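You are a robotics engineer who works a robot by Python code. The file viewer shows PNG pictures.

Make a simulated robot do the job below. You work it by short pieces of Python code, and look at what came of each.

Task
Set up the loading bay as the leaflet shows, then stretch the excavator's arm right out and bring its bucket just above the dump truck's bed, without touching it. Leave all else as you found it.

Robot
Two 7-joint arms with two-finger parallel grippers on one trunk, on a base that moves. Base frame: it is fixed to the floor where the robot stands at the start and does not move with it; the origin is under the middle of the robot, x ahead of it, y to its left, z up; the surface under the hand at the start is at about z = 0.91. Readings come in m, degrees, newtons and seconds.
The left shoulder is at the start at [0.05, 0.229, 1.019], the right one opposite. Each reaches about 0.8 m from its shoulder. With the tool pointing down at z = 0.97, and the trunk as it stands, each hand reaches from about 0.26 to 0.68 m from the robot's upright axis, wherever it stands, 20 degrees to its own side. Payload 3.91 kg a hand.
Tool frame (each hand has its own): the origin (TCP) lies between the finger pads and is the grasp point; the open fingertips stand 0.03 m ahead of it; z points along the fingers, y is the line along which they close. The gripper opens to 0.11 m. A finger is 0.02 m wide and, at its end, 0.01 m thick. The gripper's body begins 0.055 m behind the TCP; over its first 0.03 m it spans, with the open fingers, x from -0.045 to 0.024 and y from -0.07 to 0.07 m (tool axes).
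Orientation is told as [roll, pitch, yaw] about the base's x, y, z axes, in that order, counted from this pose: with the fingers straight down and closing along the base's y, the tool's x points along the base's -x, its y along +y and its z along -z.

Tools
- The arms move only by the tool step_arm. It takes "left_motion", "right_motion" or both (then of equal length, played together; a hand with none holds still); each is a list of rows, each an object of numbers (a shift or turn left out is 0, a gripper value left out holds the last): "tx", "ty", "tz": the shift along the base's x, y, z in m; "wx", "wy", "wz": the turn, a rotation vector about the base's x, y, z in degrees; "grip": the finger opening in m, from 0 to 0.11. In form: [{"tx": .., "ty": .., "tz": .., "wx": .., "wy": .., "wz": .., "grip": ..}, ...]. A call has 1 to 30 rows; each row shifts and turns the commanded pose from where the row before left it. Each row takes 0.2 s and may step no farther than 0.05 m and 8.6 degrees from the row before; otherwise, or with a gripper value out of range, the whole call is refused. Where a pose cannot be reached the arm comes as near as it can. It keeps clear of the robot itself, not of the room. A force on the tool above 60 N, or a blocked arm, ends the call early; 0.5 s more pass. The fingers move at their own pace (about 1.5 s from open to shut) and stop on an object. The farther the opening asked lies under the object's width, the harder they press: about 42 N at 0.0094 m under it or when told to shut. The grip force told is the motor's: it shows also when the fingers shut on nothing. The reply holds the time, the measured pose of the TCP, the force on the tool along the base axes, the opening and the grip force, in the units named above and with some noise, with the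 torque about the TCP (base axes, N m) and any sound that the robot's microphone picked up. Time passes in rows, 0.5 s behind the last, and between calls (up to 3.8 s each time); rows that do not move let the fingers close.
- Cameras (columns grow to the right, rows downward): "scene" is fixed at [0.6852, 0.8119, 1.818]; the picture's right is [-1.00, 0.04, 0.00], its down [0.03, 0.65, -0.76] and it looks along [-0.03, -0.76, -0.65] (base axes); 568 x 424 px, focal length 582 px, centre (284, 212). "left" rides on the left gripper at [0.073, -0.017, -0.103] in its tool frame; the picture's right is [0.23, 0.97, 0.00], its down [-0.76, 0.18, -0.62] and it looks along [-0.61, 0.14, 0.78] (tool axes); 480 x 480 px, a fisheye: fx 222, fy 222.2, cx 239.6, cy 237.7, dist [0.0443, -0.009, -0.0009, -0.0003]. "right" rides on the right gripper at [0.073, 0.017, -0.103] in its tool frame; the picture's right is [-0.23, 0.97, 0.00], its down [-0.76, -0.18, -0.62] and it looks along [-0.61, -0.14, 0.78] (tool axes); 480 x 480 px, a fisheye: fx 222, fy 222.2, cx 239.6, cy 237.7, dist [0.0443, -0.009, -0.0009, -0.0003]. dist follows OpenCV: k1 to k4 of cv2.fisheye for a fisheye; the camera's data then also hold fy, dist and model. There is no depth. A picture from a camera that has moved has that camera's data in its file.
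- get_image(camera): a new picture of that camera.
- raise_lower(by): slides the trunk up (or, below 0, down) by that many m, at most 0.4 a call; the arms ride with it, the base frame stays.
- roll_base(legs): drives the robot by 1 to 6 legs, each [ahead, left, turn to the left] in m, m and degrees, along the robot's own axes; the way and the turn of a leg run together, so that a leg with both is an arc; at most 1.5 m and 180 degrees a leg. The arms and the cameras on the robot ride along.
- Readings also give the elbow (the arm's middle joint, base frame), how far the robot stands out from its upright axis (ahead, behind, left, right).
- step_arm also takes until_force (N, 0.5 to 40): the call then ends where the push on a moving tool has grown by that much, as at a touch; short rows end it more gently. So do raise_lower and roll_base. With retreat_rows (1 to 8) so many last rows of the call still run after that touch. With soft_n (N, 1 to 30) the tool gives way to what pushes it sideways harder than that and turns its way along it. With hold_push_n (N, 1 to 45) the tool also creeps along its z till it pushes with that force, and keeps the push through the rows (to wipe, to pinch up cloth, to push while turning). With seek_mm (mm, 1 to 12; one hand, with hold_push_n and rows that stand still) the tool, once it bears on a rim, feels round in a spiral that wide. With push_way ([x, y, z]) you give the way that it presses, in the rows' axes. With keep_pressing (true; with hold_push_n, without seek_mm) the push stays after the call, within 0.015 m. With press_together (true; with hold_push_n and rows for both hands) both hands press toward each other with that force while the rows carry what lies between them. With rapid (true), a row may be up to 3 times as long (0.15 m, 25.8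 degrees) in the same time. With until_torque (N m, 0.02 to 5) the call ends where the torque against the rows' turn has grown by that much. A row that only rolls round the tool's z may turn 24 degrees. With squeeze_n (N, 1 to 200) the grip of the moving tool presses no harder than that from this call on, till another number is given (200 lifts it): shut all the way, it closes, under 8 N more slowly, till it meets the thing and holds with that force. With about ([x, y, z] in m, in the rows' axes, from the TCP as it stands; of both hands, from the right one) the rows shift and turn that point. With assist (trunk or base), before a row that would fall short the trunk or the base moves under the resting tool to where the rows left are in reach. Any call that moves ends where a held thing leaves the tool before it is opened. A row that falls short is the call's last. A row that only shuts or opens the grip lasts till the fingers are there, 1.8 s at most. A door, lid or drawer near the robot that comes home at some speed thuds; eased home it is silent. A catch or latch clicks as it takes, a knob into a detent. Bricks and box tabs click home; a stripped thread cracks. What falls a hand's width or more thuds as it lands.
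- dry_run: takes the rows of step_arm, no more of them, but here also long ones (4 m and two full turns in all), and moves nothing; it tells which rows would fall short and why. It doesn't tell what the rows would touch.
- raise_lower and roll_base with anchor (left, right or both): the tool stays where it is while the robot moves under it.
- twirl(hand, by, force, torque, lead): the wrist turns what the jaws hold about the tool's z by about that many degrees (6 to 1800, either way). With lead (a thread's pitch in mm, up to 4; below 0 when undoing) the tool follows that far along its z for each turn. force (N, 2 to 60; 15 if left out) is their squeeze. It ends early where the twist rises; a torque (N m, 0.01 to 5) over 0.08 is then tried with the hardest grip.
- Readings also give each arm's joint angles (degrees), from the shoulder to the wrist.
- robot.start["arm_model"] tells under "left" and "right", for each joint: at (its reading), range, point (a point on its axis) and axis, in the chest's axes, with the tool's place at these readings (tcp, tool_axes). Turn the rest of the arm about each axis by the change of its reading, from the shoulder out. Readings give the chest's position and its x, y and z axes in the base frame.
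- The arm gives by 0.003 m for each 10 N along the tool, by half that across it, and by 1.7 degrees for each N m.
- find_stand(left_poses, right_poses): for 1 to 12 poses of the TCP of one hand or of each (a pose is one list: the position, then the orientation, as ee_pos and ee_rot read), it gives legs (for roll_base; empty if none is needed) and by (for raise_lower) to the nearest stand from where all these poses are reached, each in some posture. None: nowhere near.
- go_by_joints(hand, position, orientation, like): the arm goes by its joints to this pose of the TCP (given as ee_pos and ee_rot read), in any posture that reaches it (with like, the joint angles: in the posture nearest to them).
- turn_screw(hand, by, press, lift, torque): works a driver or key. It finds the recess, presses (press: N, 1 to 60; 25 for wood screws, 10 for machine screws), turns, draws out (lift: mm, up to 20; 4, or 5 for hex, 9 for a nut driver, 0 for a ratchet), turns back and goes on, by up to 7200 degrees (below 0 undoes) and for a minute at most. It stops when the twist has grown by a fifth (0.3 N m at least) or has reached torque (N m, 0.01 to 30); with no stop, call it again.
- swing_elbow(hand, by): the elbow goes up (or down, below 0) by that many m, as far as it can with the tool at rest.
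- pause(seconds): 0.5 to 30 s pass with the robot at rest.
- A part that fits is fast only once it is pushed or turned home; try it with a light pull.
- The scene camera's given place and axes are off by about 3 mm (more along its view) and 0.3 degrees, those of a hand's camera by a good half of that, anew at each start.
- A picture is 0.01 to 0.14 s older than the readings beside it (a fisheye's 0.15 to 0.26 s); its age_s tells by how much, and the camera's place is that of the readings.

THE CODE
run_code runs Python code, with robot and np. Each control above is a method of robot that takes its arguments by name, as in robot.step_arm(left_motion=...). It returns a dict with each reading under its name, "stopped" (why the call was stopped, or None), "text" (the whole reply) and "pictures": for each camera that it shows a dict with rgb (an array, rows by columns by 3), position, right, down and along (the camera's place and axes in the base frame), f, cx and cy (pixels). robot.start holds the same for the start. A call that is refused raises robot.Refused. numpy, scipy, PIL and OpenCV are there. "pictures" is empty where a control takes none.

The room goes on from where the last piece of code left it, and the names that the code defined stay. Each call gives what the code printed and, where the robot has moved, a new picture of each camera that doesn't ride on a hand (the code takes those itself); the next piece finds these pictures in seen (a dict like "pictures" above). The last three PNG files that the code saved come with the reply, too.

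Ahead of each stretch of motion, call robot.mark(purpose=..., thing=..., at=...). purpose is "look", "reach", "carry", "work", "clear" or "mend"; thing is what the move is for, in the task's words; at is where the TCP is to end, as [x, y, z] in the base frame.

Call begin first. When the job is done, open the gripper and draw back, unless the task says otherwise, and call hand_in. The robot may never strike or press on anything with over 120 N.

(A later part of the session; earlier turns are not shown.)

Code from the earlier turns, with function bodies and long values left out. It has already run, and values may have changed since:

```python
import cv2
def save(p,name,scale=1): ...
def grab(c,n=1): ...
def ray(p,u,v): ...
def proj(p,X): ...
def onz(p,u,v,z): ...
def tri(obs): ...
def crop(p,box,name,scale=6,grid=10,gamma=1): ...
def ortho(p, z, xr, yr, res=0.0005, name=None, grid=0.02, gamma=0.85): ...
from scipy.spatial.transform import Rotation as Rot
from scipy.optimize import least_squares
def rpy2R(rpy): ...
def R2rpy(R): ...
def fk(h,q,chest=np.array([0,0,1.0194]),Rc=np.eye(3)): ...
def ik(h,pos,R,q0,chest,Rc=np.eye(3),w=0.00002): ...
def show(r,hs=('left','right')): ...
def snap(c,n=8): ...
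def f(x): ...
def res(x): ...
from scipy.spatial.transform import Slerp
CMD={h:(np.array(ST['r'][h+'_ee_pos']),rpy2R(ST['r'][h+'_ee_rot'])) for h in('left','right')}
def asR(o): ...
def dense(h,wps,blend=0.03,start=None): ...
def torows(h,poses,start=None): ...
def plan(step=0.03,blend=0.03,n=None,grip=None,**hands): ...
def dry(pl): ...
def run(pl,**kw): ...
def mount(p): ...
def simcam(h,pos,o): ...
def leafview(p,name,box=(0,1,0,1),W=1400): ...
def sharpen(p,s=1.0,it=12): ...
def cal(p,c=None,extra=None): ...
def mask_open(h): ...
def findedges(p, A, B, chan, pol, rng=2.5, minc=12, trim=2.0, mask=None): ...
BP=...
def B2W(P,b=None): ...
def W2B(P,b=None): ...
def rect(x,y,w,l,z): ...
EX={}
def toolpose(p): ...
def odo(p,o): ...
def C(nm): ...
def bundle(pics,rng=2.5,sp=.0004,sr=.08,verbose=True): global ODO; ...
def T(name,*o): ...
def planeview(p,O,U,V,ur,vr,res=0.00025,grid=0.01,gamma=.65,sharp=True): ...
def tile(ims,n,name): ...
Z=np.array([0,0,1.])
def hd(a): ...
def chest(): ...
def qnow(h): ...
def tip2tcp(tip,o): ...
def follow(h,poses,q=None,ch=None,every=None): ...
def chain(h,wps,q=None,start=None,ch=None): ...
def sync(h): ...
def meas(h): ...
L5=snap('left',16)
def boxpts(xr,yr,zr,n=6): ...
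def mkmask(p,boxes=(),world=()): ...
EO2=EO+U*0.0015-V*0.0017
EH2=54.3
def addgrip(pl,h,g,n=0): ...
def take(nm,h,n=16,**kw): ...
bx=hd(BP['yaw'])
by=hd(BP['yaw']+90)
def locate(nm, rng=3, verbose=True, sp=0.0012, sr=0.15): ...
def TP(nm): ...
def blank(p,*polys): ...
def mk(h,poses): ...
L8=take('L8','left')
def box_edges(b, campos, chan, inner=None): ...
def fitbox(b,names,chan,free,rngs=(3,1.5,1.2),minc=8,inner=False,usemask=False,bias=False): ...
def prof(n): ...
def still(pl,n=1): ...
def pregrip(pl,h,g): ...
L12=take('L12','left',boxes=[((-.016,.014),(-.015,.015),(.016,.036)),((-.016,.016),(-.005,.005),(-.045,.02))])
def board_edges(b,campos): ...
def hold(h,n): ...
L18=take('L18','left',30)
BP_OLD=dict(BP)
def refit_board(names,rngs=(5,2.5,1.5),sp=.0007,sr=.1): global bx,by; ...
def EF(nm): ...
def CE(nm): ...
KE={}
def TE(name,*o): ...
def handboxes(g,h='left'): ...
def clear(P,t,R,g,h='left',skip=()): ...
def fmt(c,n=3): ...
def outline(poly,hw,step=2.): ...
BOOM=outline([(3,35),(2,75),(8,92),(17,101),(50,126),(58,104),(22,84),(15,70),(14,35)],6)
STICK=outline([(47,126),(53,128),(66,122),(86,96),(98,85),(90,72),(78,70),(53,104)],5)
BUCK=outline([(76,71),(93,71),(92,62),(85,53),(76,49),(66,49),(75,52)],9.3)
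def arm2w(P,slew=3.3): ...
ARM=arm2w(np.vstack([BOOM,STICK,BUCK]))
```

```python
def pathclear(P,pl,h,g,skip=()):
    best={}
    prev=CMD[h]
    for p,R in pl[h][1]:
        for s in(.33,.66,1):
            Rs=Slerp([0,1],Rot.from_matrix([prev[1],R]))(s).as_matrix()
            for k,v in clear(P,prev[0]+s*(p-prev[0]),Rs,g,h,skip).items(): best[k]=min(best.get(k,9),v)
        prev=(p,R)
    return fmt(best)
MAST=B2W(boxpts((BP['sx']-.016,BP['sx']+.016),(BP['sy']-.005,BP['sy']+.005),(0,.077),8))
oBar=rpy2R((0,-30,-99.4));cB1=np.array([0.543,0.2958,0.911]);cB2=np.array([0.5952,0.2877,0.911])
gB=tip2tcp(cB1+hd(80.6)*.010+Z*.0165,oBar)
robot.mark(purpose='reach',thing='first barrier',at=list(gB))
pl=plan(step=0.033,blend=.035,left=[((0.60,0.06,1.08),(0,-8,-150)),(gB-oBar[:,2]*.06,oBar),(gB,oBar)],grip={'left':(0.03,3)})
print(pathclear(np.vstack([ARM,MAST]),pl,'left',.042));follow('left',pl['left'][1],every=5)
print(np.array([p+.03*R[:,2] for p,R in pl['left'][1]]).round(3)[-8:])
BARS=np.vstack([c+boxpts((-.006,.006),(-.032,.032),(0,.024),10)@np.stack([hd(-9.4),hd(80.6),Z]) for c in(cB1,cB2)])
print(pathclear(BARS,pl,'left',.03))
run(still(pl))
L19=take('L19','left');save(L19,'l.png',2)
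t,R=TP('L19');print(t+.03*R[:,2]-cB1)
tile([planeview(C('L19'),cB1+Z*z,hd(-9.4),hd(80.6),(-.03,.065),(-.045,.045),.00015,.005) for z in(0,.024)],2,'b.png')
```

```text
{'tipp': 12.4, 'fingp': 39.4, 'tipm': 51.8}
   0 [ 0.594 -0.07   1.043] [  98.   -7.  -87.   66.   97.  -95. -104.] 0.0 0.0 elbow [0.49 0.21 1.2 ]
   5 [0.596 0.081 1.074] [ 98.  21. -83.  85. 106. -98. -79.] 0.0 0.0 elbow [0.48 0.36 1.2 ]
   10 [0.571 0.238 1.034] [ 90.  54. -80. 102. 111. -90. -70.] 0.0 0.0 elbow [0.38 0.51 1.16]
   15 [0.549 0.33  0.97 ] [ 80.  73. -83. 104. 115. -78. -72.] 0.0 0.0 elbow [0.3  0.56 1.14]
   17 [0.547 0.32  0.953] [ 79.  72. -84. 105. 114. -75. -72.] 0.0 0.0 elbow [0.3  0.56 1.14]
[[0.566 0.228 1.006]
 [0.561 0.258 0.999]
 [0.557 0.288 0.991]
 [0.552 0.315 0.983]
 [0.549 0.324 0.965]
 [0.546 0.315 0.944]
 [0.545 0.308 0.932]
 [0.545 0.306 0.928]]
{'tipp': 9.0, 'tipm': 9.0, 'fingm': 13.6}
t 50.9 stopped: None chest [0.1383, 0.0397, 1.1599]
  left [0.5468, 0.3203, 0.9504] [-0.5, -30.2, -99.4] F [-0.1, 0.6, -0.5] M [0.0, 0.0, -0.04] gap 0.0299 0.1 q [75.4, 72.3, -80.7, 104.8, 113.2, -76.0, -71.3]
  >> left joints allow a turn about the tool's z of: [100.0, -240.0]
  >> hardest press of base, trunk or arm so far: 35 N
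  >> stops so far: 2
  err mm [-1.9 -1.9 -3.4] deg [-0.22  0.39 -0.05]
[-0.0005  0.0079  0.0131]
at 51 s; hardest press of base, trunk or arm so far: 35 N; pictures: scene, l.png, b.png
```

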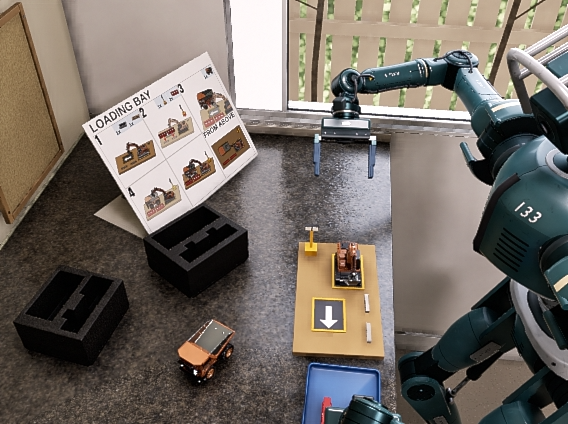

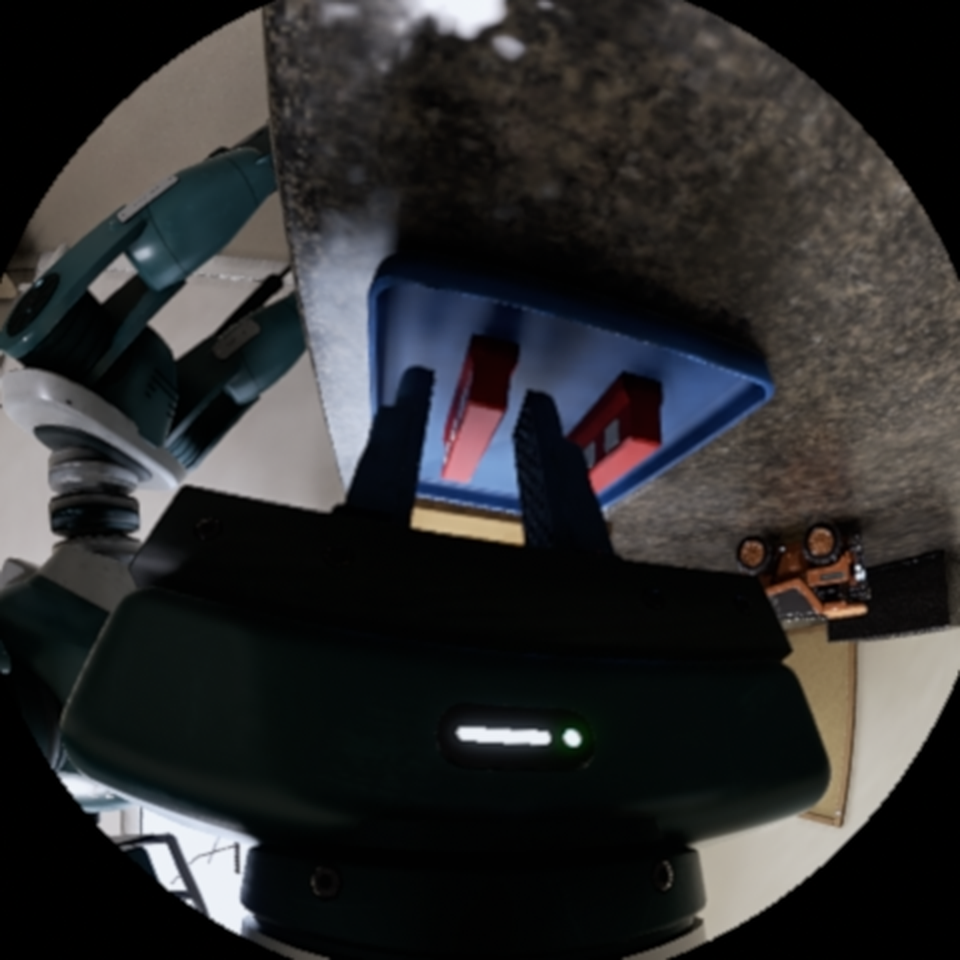

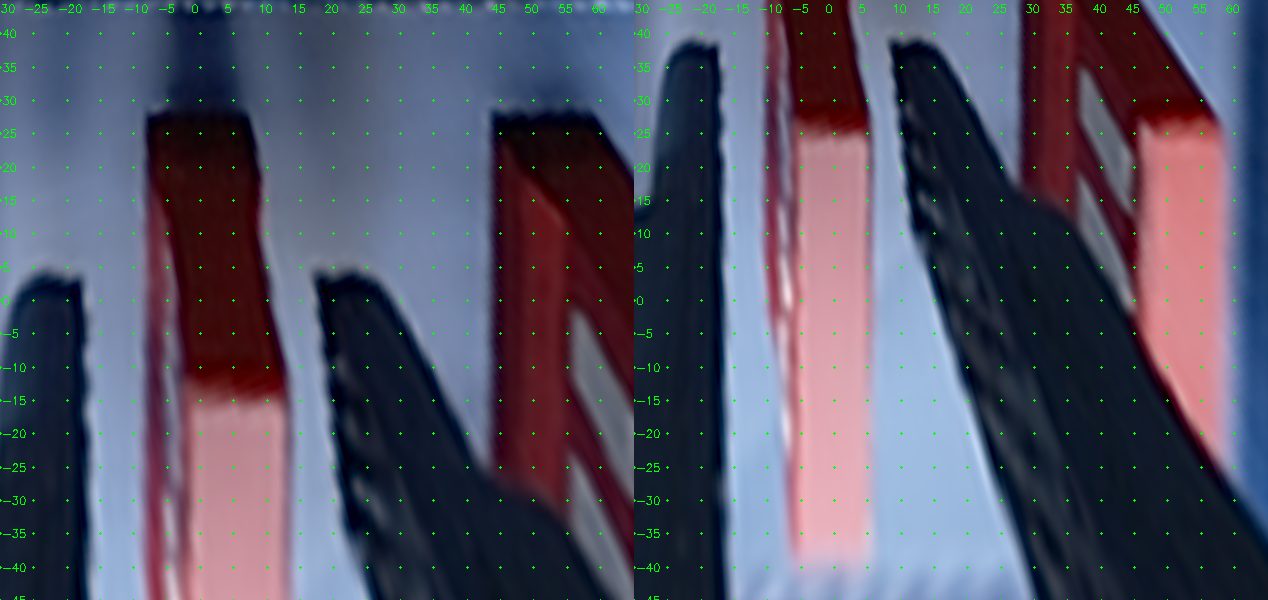

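```python
def bar_edges(c,yaw,campos):
    R=np.stack([hd(yaw),hd(yaw+90),Z],1);E=[]
    T_=np.array(rect(0,0,.012,.064,.024))
    for i in range(4):E.append((c+R@T_[i],c+R@T_[(i+1)%4],'top'))
    B_=np.array(rect(0,0,.015,.064,0));cl=R.T@(campos-c)
    for i in range(4):
        a,b=B_[i],B_[(i+1)%4];d=b-a
        if (cl-a)@np.array([d[1],-d[0],0])>0:E.append((c+R@a,c+R@b,'bot'))
    return E
def overlay(p,E,box,scale=8,gamma=.5):
    a=crop(sharpen(p,.8),box,'tmp.png',scale,10,gamma)
    for P,Q,*_ in E:
        uv=proj(p,np.linspace(P,Q,12));uv=(uv-box[:2]+.5)*scale
        cv2.polylines(a,[np.int32(np.round(uv*16))],False,(0,255,255),1,cv2.LINE_AA,4)
    return a
q=C('L19');E=bar_edges(cB1,-9.4,q['position'])+bar_edges(cB2,-9.4,q['position'])
tile([overlay(q,E,(205,155,340,255),10)],1,'a.png')
```

```text
at 51 s; hardest press of base, trunk or arm so far: 35 N; pictures: tmp.png, a.png
```

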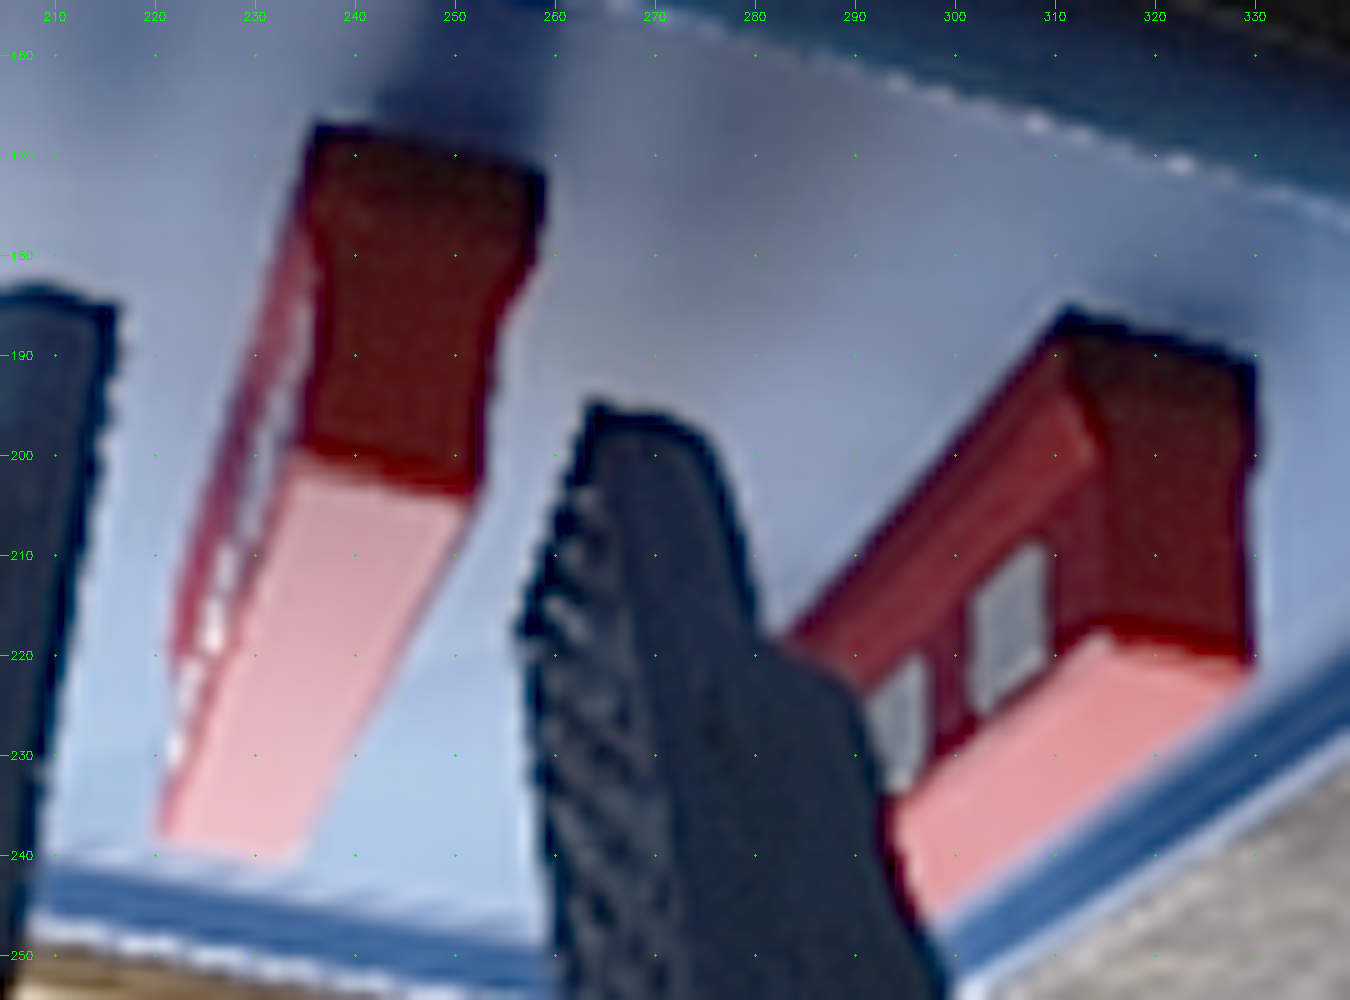

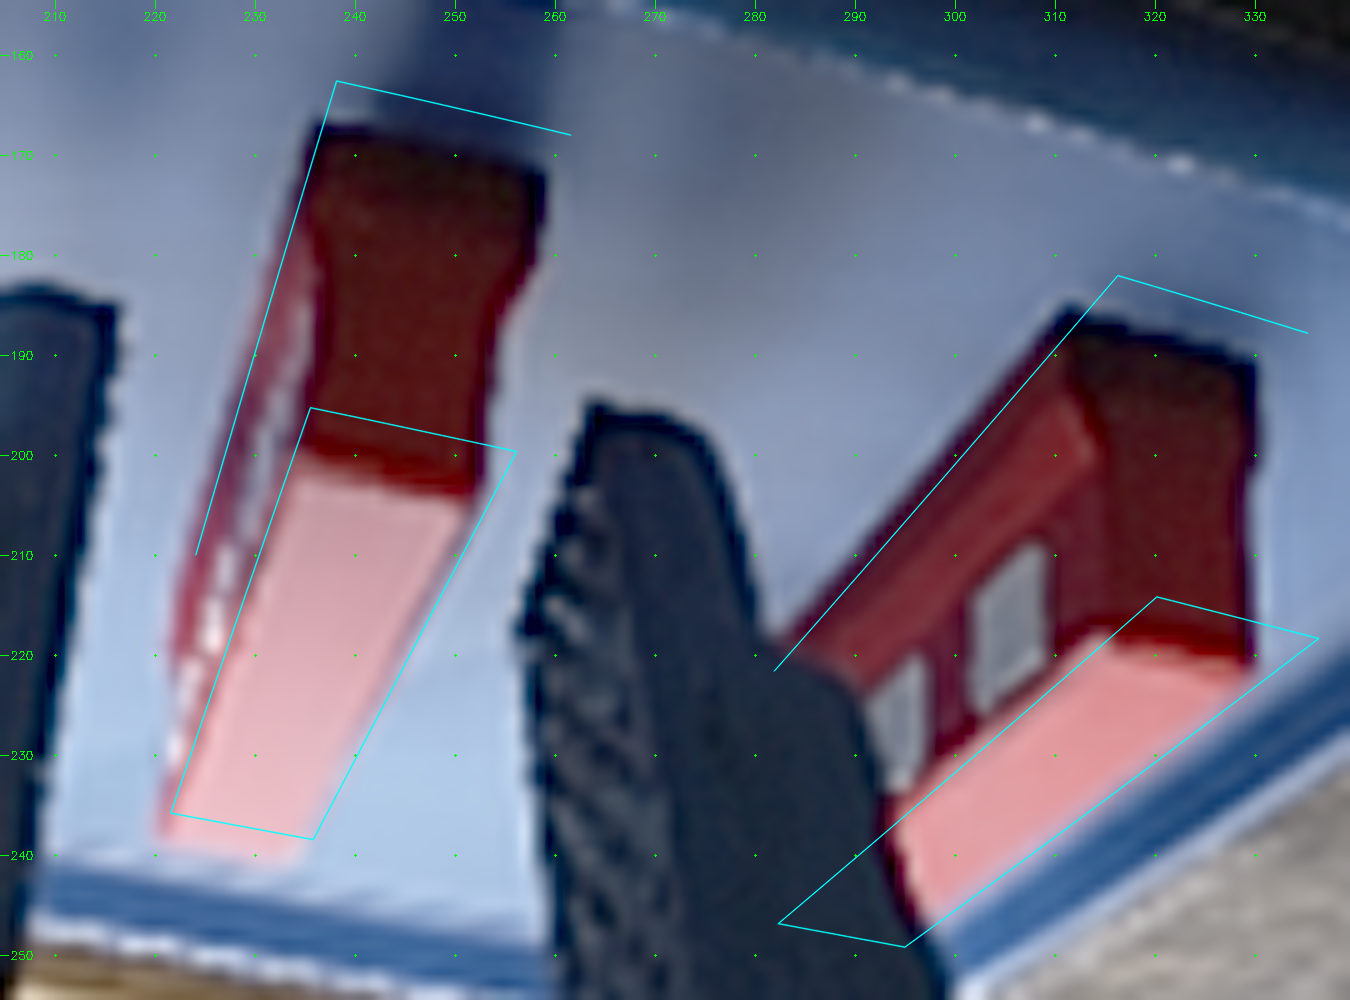

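```python
Rb=np.stack([hd(-9.4),hd(80.6),Z],1)
cor=[(cB1,(-7.5,32,0),(235.7,166.7)),(cB1,(7.5,32,0),(259.3,171.7)),(cB1,(-6,32,24),(233,199.5)),(cB1,(6,32,24),(252.8,204.3)),(cB1,(-6,-32,24),(220,239)),(cB1,(6,-32,24),(234,241.7)),
(cB2,(-7.5,32,0),(311,184.8)),(cB2,(7.5,32,0),(330.3,190.5)),(cB2,(-6,32,24),(314,217)),(cB2,(6,32,24),(330.2,221.5))]
X=np.array([c+Rb@np.array(l)/1000 for c,l,u in cor]);uv=np.array([u for c,l,u in cor])
se=np.r_[[.003]*3,[np.radians(.2)]*3]
s=least_squares(lambda e:np.r_[(proj(cal(L19,extra=e),X)-uv).ravel()/.4,e/se],np.zeros(6),x_scale=se);EX['L19']=s.x;print((s.fun*.4).round(1))
t,R=TP('L19');rel=Rb.T@(t+.03*R[:,2]-cB1);print(t,rel,R2rpy(R))
d=Rb@(np.array([0,.011,.016])-rel);print(d)
if np.linalg.norm(d)<.006:
    CMD['left']=(t,rpy2R((-.45,-30.2,-99.4)))
    pl=mk('left',[(t+d,oBar)]*2);pl['left'][0][0]['grip']=0.0;pl['left'][0][1]={'grip':0.0}
    run(still(pl,2))
    L20=take('L20','left');tile([crop(sharpen(L20,.8),(205,150,340,255),'a.png',10,10,.5)],1,'a.png')
```

```text
[-0.3  0.8 -1.2  0.8 -0.2 -0.1 -0.1 -0.8 -0.1 -0.9 -0.1 -1.1  0.5  0.9 -0.1  0.6  1.   0.1  0.8 -0.5  0.2 -0.1 -0.6  0.6  0.2  0.4]
[0.5466 0.3236 0.9502] [-0.0011  0.0131  0.0132] [ -0.2087 -29.9499 -99.3492]
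[ 0.0007 -0.0022  0.0028]
t 51.8 stopped: None chest [0.1383, 0.0397, 1.1599]
  left [0.547, 0.3193, 0.954] [0.2, -30.1, -99.7] F [0.6, -0.4, -0.1] M [0.02, 0.01, -0.01] gap 0.0134 42.3 q [75.6, 72.4, -80.4, 105.2, 113.1, -75.9, -71.1]
  >> left joints allow a turn about the tool's z of: [100.0, -240.0]
  >> hardest press of base, trunk or arm so far: 35 N
  >> stops so far: 2
  err mm [-0.9 -2.7  0.6] deg [-0.2  -0.13  0.02]
at 52 s; hardest press of base, trunk or arm so far: 35 N; pictures: scene, a.png
```

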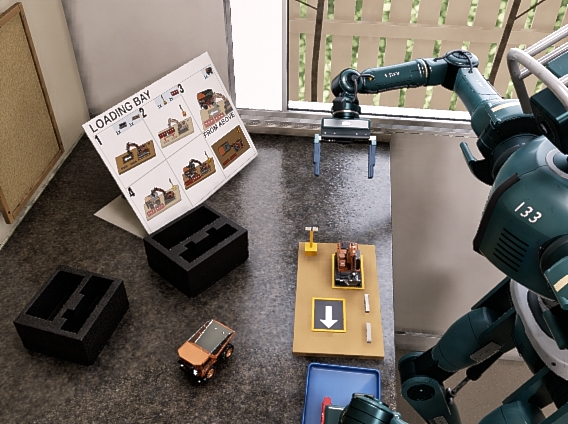

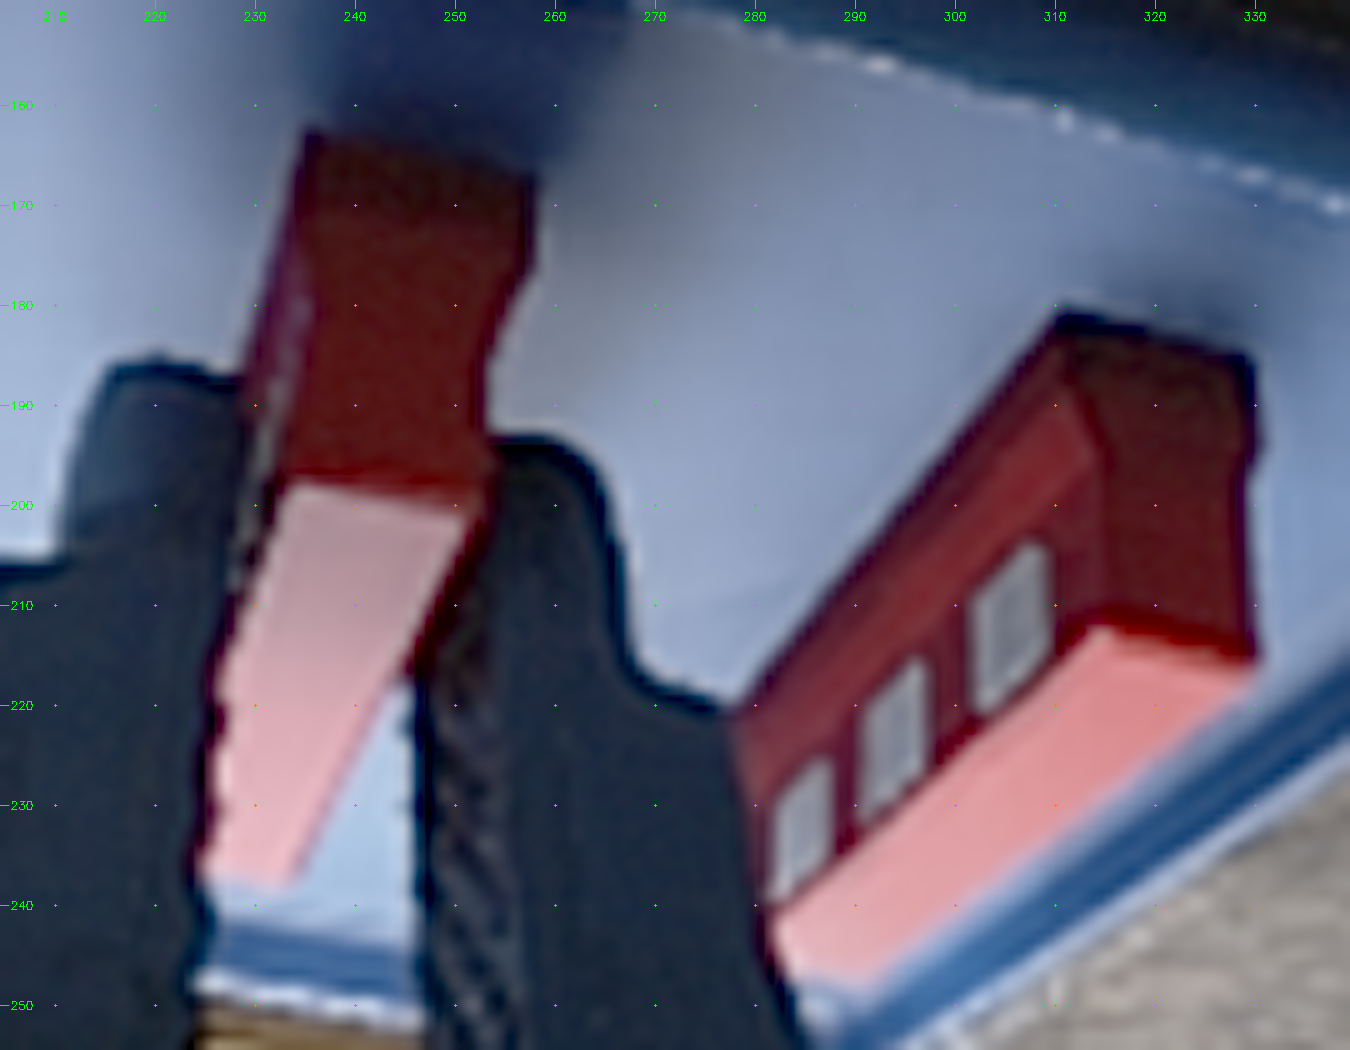

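```python
CMD['left']=(np.array([0.5468,0.3198,0.9537]),oBar)
oR=rpy2R((0,-30,BP['yaw']-90))
pR=tip2tcp(B2W([BP['rx'],BP['r1']+.011,.0158]),oR)
robot.mark(purpose='carry',thing='first barrier',at=list(pR))
p0=CMD['left'][0]
pl=still(plan(step=0.028,blend=.025,left=[(p0+Z*.04,oBar),(pR+by*.06+Z*.028,oR),(pR+Z*.011,oR)]))
print(pathclear(ARM,pl,'left',.0134));follow('left',pl['left'][1])
print(np.array([p+.03*R[:,2]-Z*.016 for p,R in pl['left'][1]]).round(3))
run(pl)
L21=take('L21','left');R21=take('R21','right');S21=take('S21','scene')
save(L21,'l.png',2);tile([crop(sharpen(L21,.8),(195,130,300,260),'a.png',9,10,.6)],1,'a.png');save(R21,'r.png',2)
```

```text
{'fingp': 12.0, 'tipp': 14.6, 'body': 27.6}
   14 [0.491 0.065 0.974] [ 81.  40. -85. 122.  92. -64. -16.] 0.0 0.0 elbow [0.44 0.45 1.12]
[[0.544 0.305 0.922]
 [0.544 0.302 0.941]
 [0.54  0.287 0.951]
 [0.534 0.263 0.951]
 [0.527 0.237 0.951]
 [0.521 0.212 0.95 ]
 [0.515 0.187 0.95 ]
 [0.508 0.161 0.95 ]
 [0.502 0.136 0.949]
 [0.497 0.11  0.947]
 [0.493 0.085 0.942]
 [0.491 0.065 0.936]
 [0.49  0.054 0.933]
 [0.49  0.05  0.932]
 [0.49  0.05  0.932]]
t 55.0 stopped: None chest [0.1383, 0.0397, 1.1591]
  left [0.4939, 0.0629, 0.9744] [0.0, -30.0, -96.0] F [-0.2, -0.2, -0.1] M [-0.01, 0.03, -0.01] gap 0.0133 42.0 q [83.0, 39.7, -86.3, 121.4, 92.9, -63.2, -16.2]
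  >> left joints allow a turn about the tool's z of: [150.0, -190.0]
  >> hardest press of base, trunk or arm so far: 35 N
  >> stops so far: 2
  err mm [ 1.9 -2.9  0.1] deg [-0.06 -0.05 -0.15]
at 55 s; hardest press of base, trunk or arm so far: 35 N; pictures: scene, l.png, a.png, r.png
```

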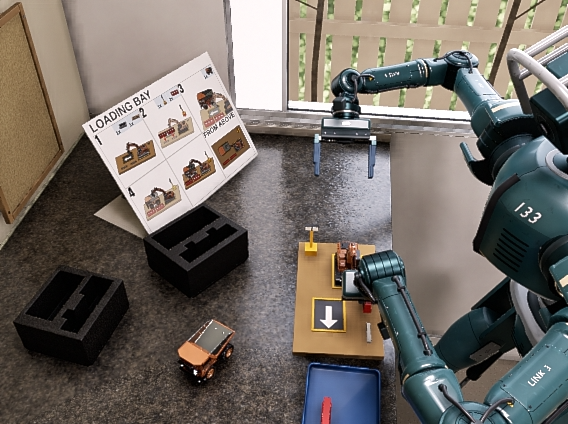

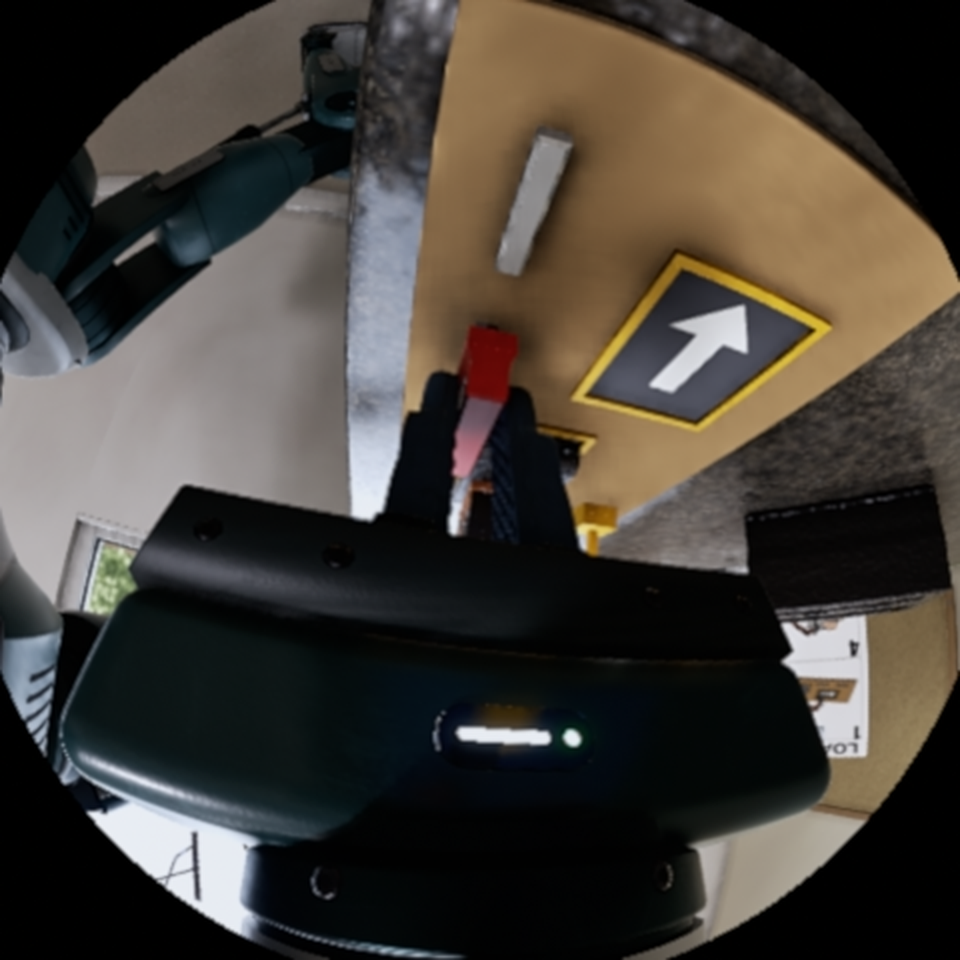

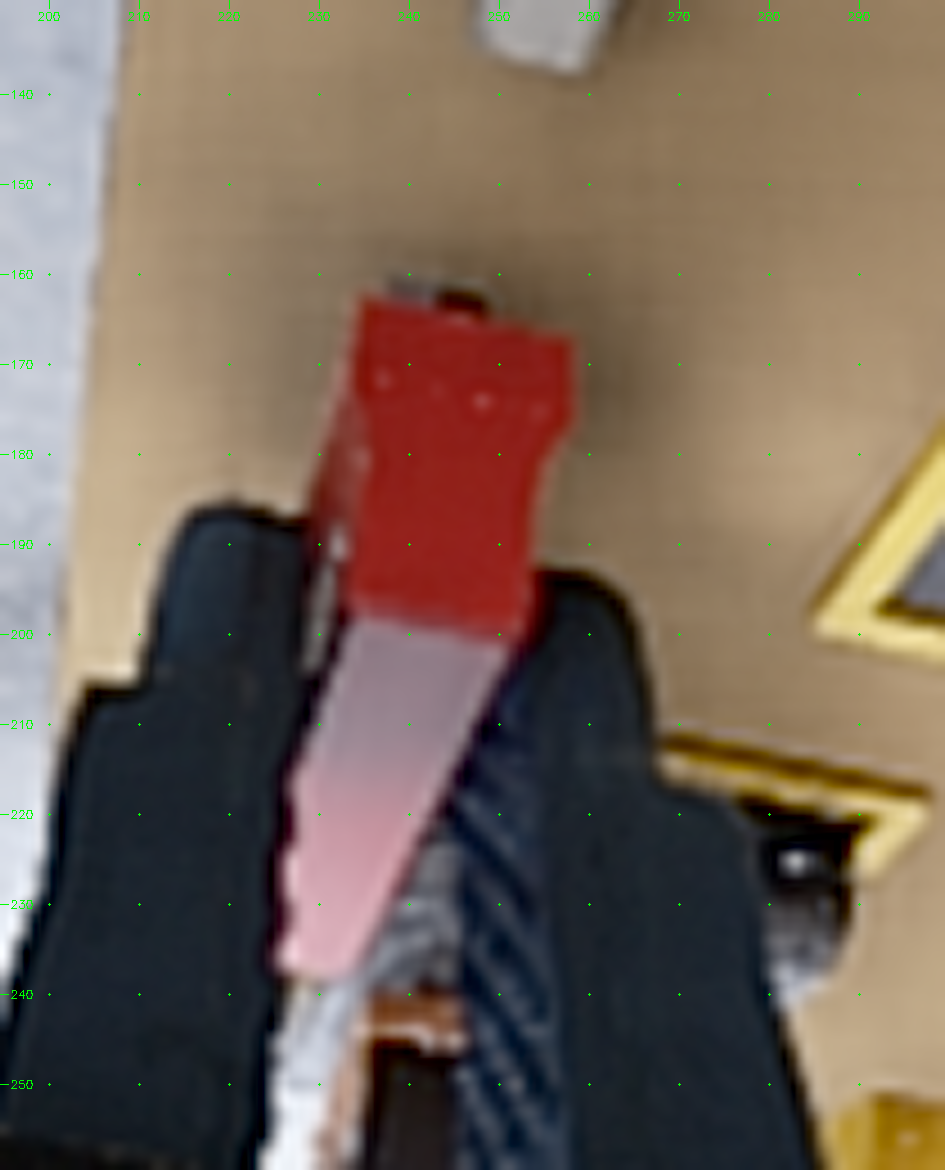

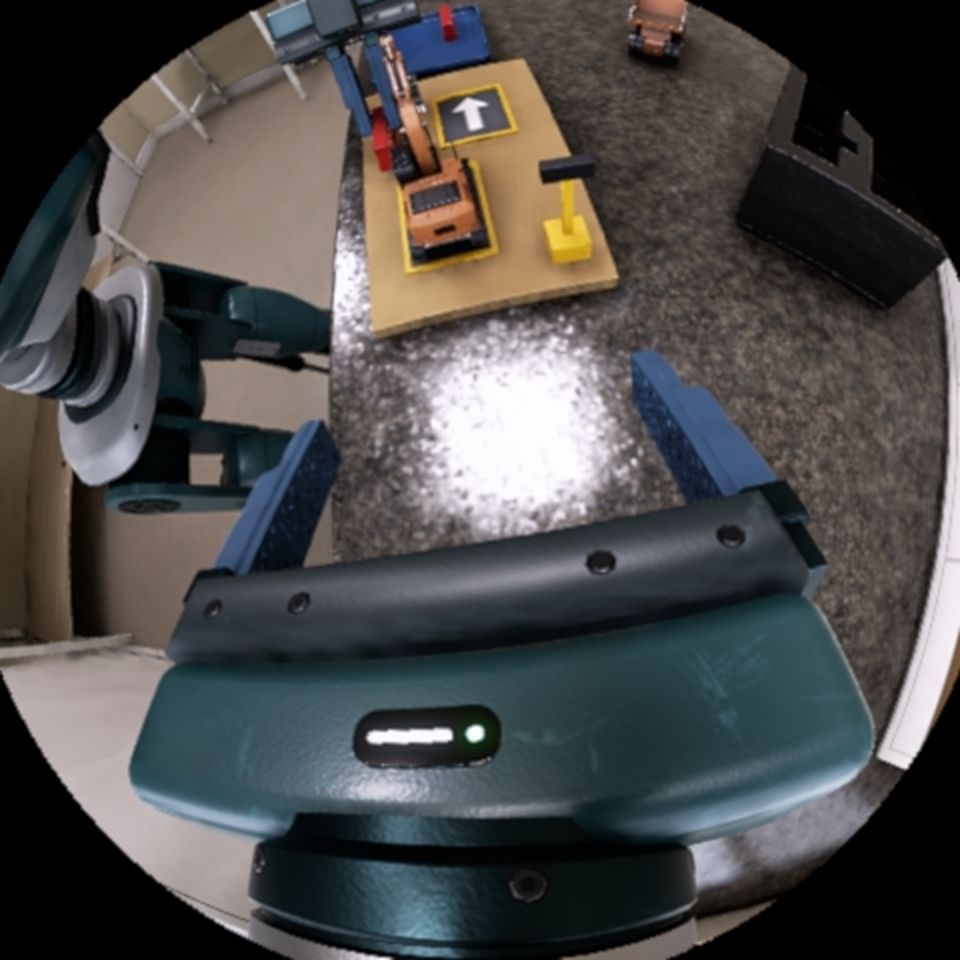

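```python
blank(L21,[(228,155),(262,160),(258,205),(250,270),(222,268)],[(265,215),(300,222),(312,250),(312,280),(280,280)])
locate('L21',5,True,.002,.2);locate('L21',2,True,.002,.2)
q=C('L21');A_,C_,_=board_edges(BP,q['position'])
t,R=TP('L21');print('tip in board',(W2B(t+.03*R[:,2])-[BP['rx'],BP['r1'],0])*1000)
Lc=np.array([(-7.5,32,0),(7.5,32,0),(-6,32,24),(6,32,24),(6,-32,24)])/1000
uv=np.array([(234.7,162.2),(258.2,167.2),(232.7,197),(252.3,201.2),(233.7,238.7)])
def fitbar(q,rib,Lc,uv,prior,sp=(.0005,.001,.001)):
    def X(x): return B2W(np.array([BP['rx'],BP[rib],0])+x[:3]+Rot.from_rotvec(np.radians(x[3:6])).apply(Lc*[1,1,1+x[6]]))
    s=least_squares(lambda x:np.r_[(proj(q,X(x))-uv).ravel()/.4,(x[:3]-prior)/sp,x[3:6]/[1,1,.7],x[6]/.04],np.r_[prior,0,0,0,0],x_scale='jac')
    print('barrier',(s.x[:3]*1000).round(1),s.x[3:].round(2),(s.fun*.4).round(1)[:len(uv)*2]);return s.x
pr=W2B(t+.03*R[:,2])-[BP['rx'],BP['r1'],0]-[0,.011,.0155];print(pr)
xb=fitbar(q,'r1',Lc,uv,pr);fitbar(q,'r1',Lc,uv,pr,(.005,.01,.01))
E=list(zip(A_,C_))+bar_edges(B2W(np.array([BP['rx'],BP['r1'],0])+xb[:3]),BP['yaw']+xb[5],q['position'])
tile([overlay(q,E,(195,50,425,250),6,.7)],1,'a.png')
tile([planeview(C(n),B2W([BP['rx'],0,.0056],b),hd(b['yaw']+90),-hd(b['yaw']),(-.005,.135),(-.012,.012),.0001,.005) for n,b in(('L21',BP),('L8',BP_OLD),('L2',BP_OLD),('L5',BP_OLD),('L1',BP_OLD),('L18',BP))],1,'b.png')
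```

```text
L21 893 med 0.18 bias 0.22 tool [0.4924 0.0661 0.9742] [  0.1  -30.31 -95.95] vs reading [-0.7  3.7  0.4]
L21 903 med 0.19 bias 0.17 tool [0.4925 0.0661 0.9743] [  0.08 -30.32 -95.96] vs reading [-0.7  3.7  0.4]
tip in board [ 1.1075 11.8424 27.4383]
[0.0011 0.0008 0.0119]
barrier [ 1.2  1.3 12.1] [ 0.15  0.41 -0.07  0.08] [ 0.3  0.2 -0.2  0.1 -0.4  0.   0.3 -0.2 -0.  -0.1]
barrier [ 1.1  2.7 13.1] [ 0.37  0.4  -0.03  0.06] [ 0.2  0.1 -0.1  0.1 -0.5 -0.   0.4 -0.2 -0.  -0. ]
at 55 s; hardest press of base, trunk or arm so far: 35 N; pictures: tmp.png, a.png, b.png
```

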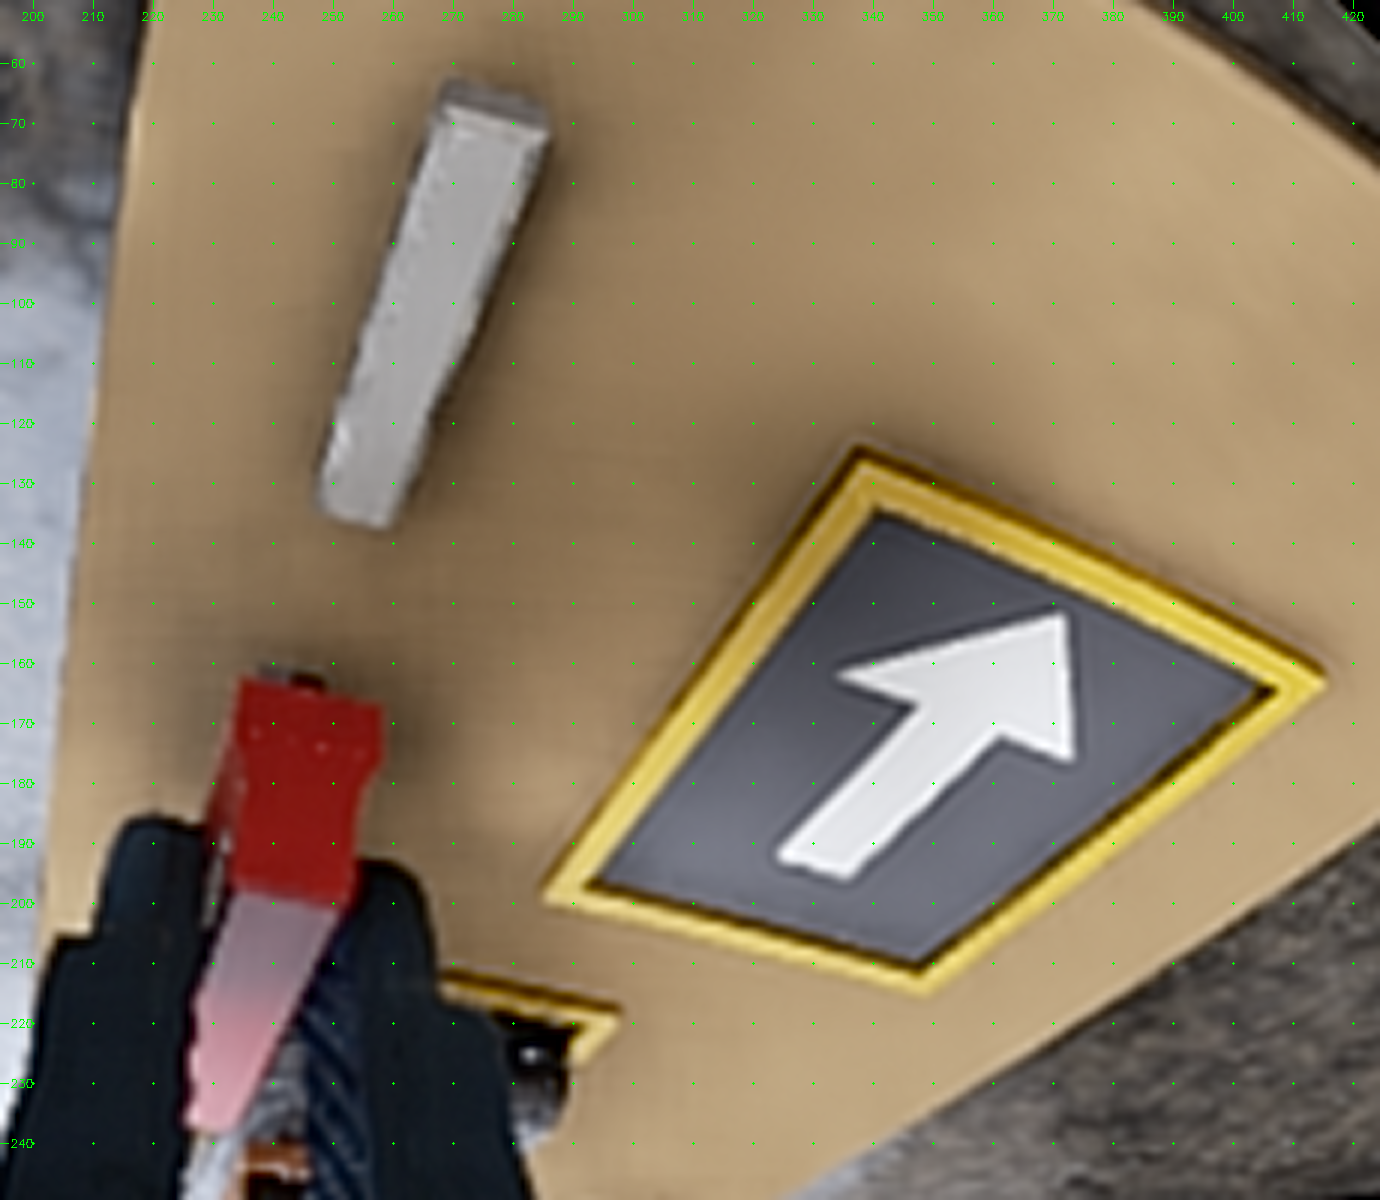

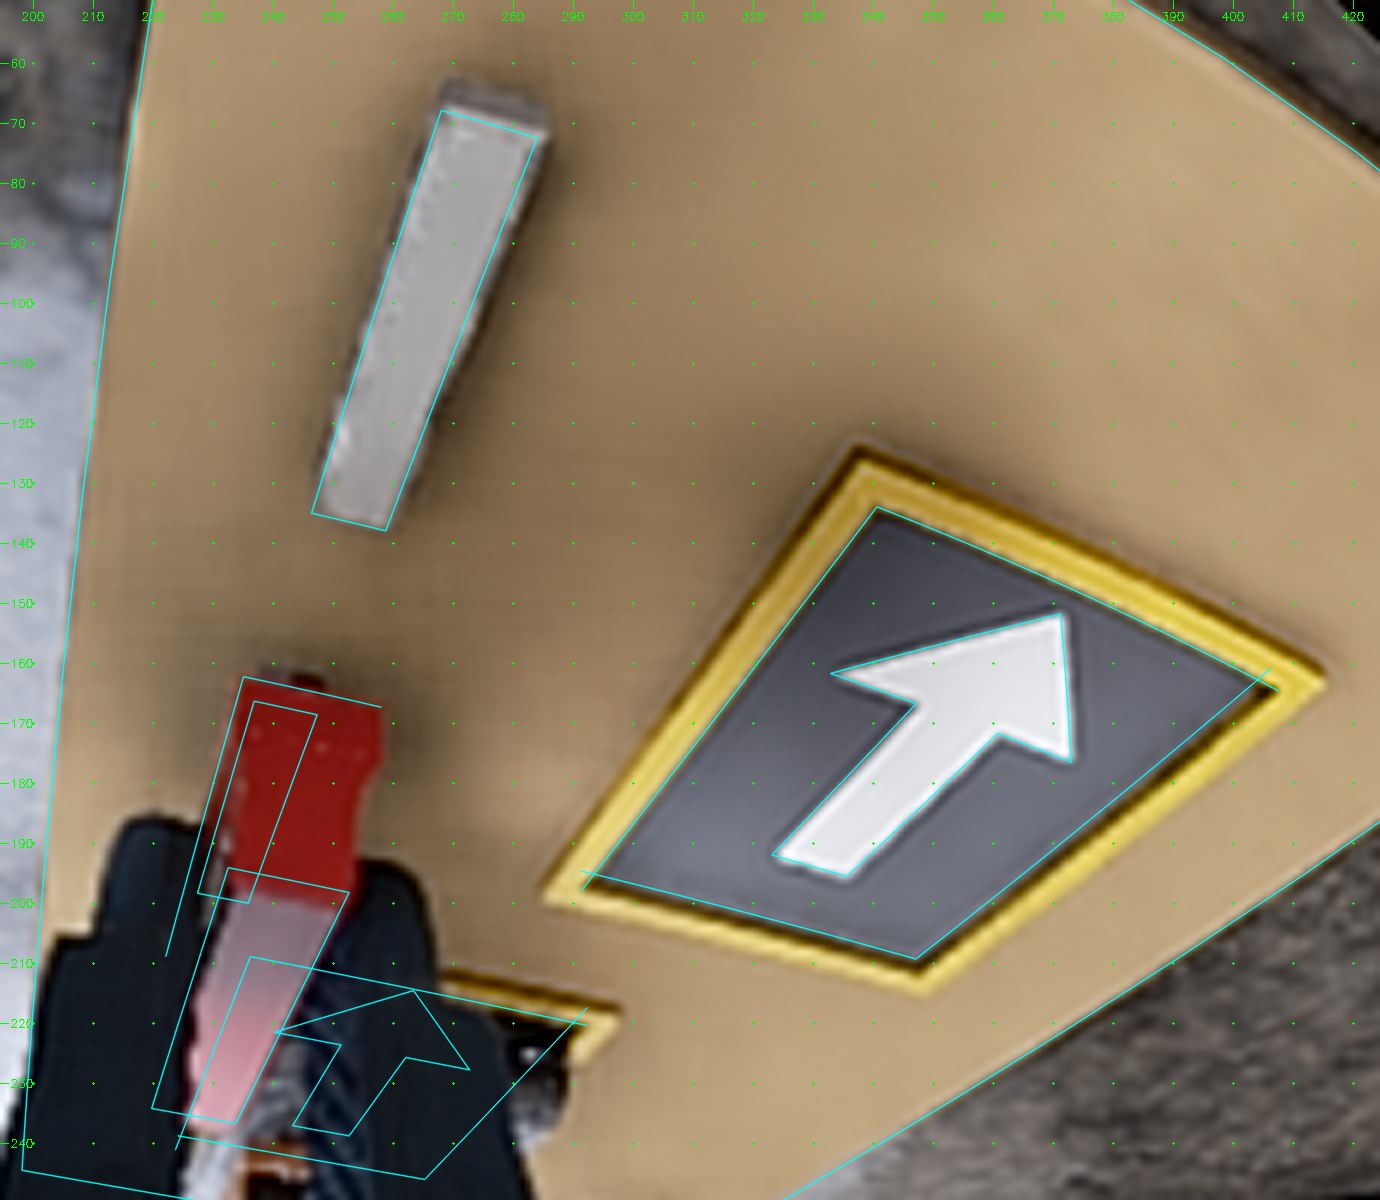

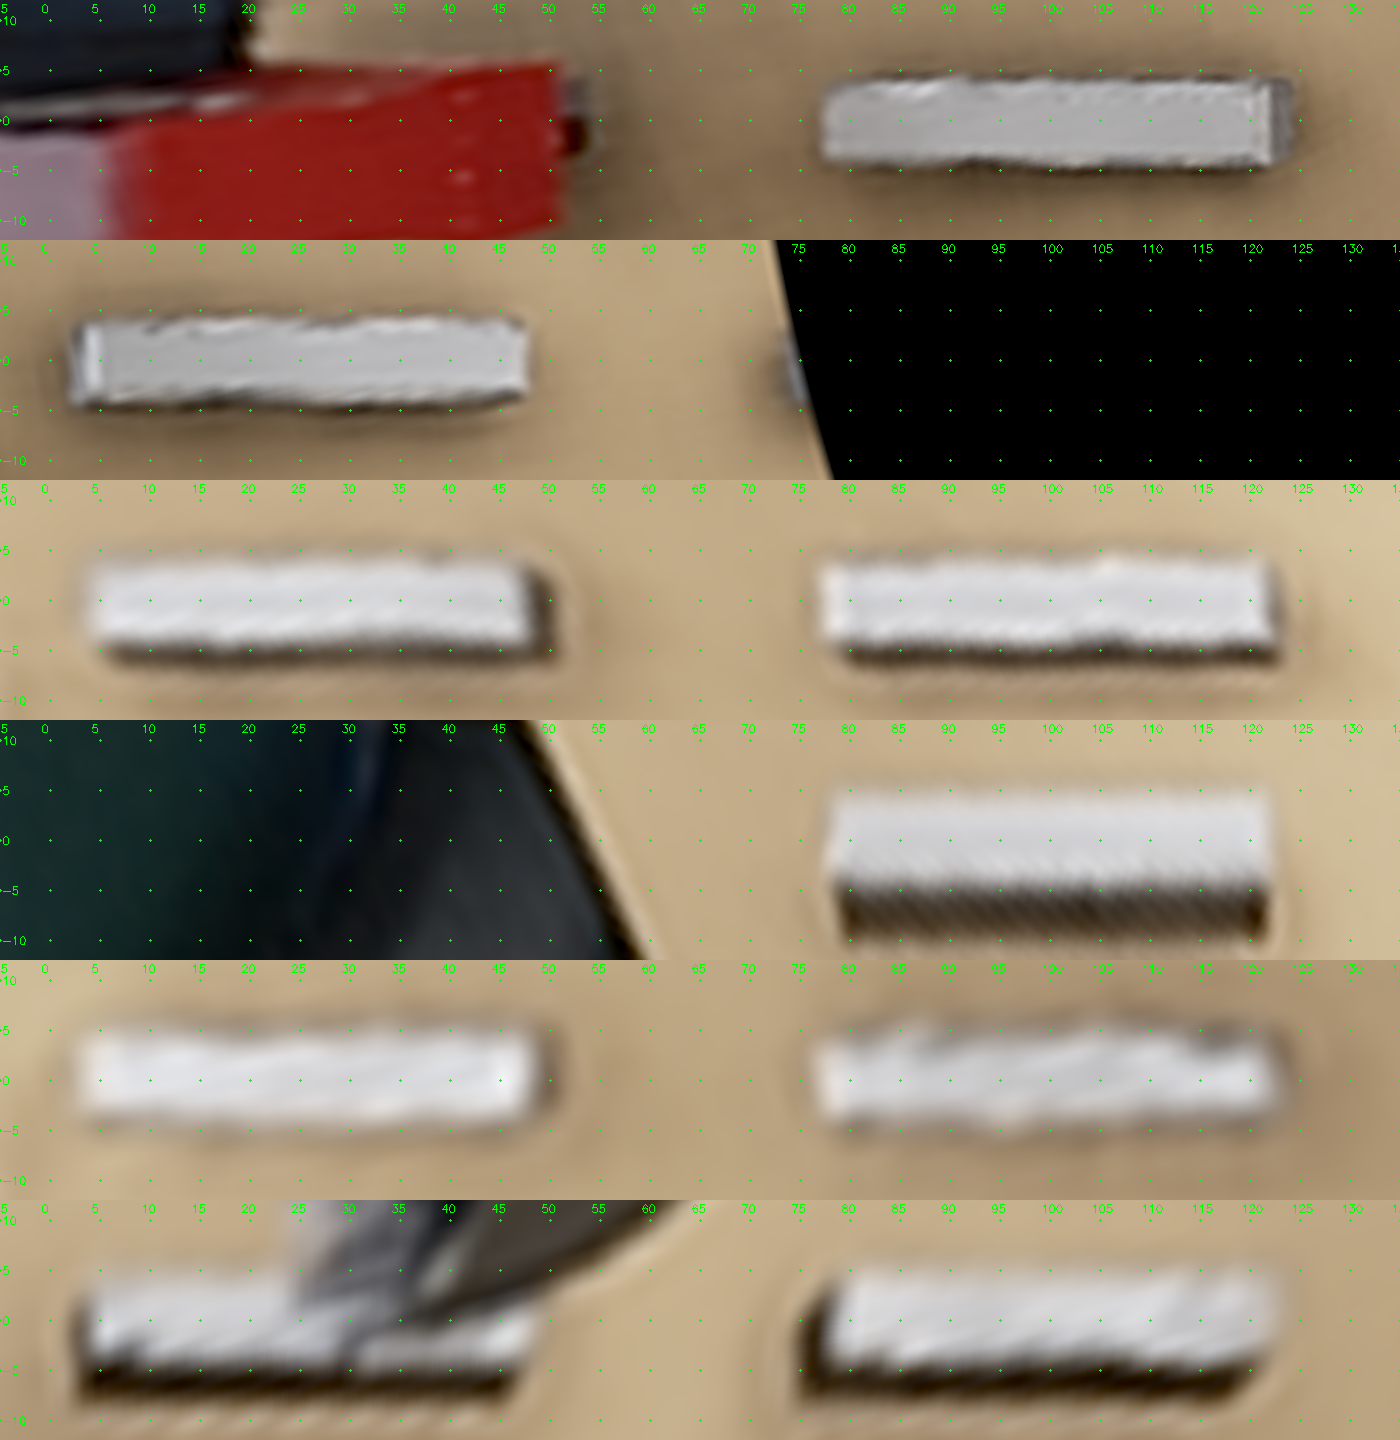

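```python
for b in(BP,BP_OLD): b.update(r1=.0257,r2=.0997,rw=.008,rx=-.058)
Lc[2:,2]=.026
p0,R0_=CMD['left'];d=-0.0009*bx-0.0013*by
poses=[(p0+d-Z*.003,R0_)]+[(p0+d-Z*(.003+.0018*i),R0_) for i in range(1,11)]
robot.mark(purpose='work',thing='first barrier',at=list(pR))
run(mk('left',poses),until_force=14)
L22=take('L22','left');L22['mask']=L21['mask'];EX['L22']=EX['L21'].copy();locate('L22',4,True,.002,.2)
t,R=TP('L22');pr=W2B(t+.03*R[:,2])-[BP['rx'],BP['r1'],0]-[0,.0105,.0152];print(pr)
fitbar(C('L22'),'r1',Lc,uv,pr)
tile([crop(sharpen(p,.8),(205,130,285,250),'a.png',8,10,.6) for p in(L21,L22)],2,'a.png')
```

```text
t 56.9 stopped: stopped in row 7 (left hand): the force on the tool changed by as much as was asked; the commanded pose now lies on the row's line, as far along as the tool got chest [0.1382, 0.0397, 1.159]
  left [0.4911, 0.0613, 0.9698] [0.4, -30.0, -96.2] F [0.2, 0.5, 1.1] M [0.0, -0.02, -0.02] gap 0.0133 42.2 q [82.4, 39.6, -86.5, 121.9, 91.7, -62.8, -15.6]
  >> left joints allow a turn about the tool's z of: [150.0, -180.0]
  >> hardest press of base, trunk or arm so far: 35 N
  >> stops so far: 2
  >> stopped in row 7 (left hand): the force on the tool changed by as much as was asked; the commanded pose now lies on the row's line, as far along as the tool got
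L22 904 med 0.23 bias 0.15 tool [0.4908 0.0638 0.9695] [  0.47 -30.4  -96.14] vs reading [-0.3  1.8  1.2]
[-0.0003 -0.0018  0.0075]
barrier [-0.1 -1.7  7.4] [ 0.08  0.15 -0.07 -0.  ] [ 0.2  0.  -0.2 -0.  -0.4  0.1  0.3 -0.1 -0.1  0. ]
at 57 s; hardest press of base, trunk or arm so far: 35 N; pictures: scene, a.png
```

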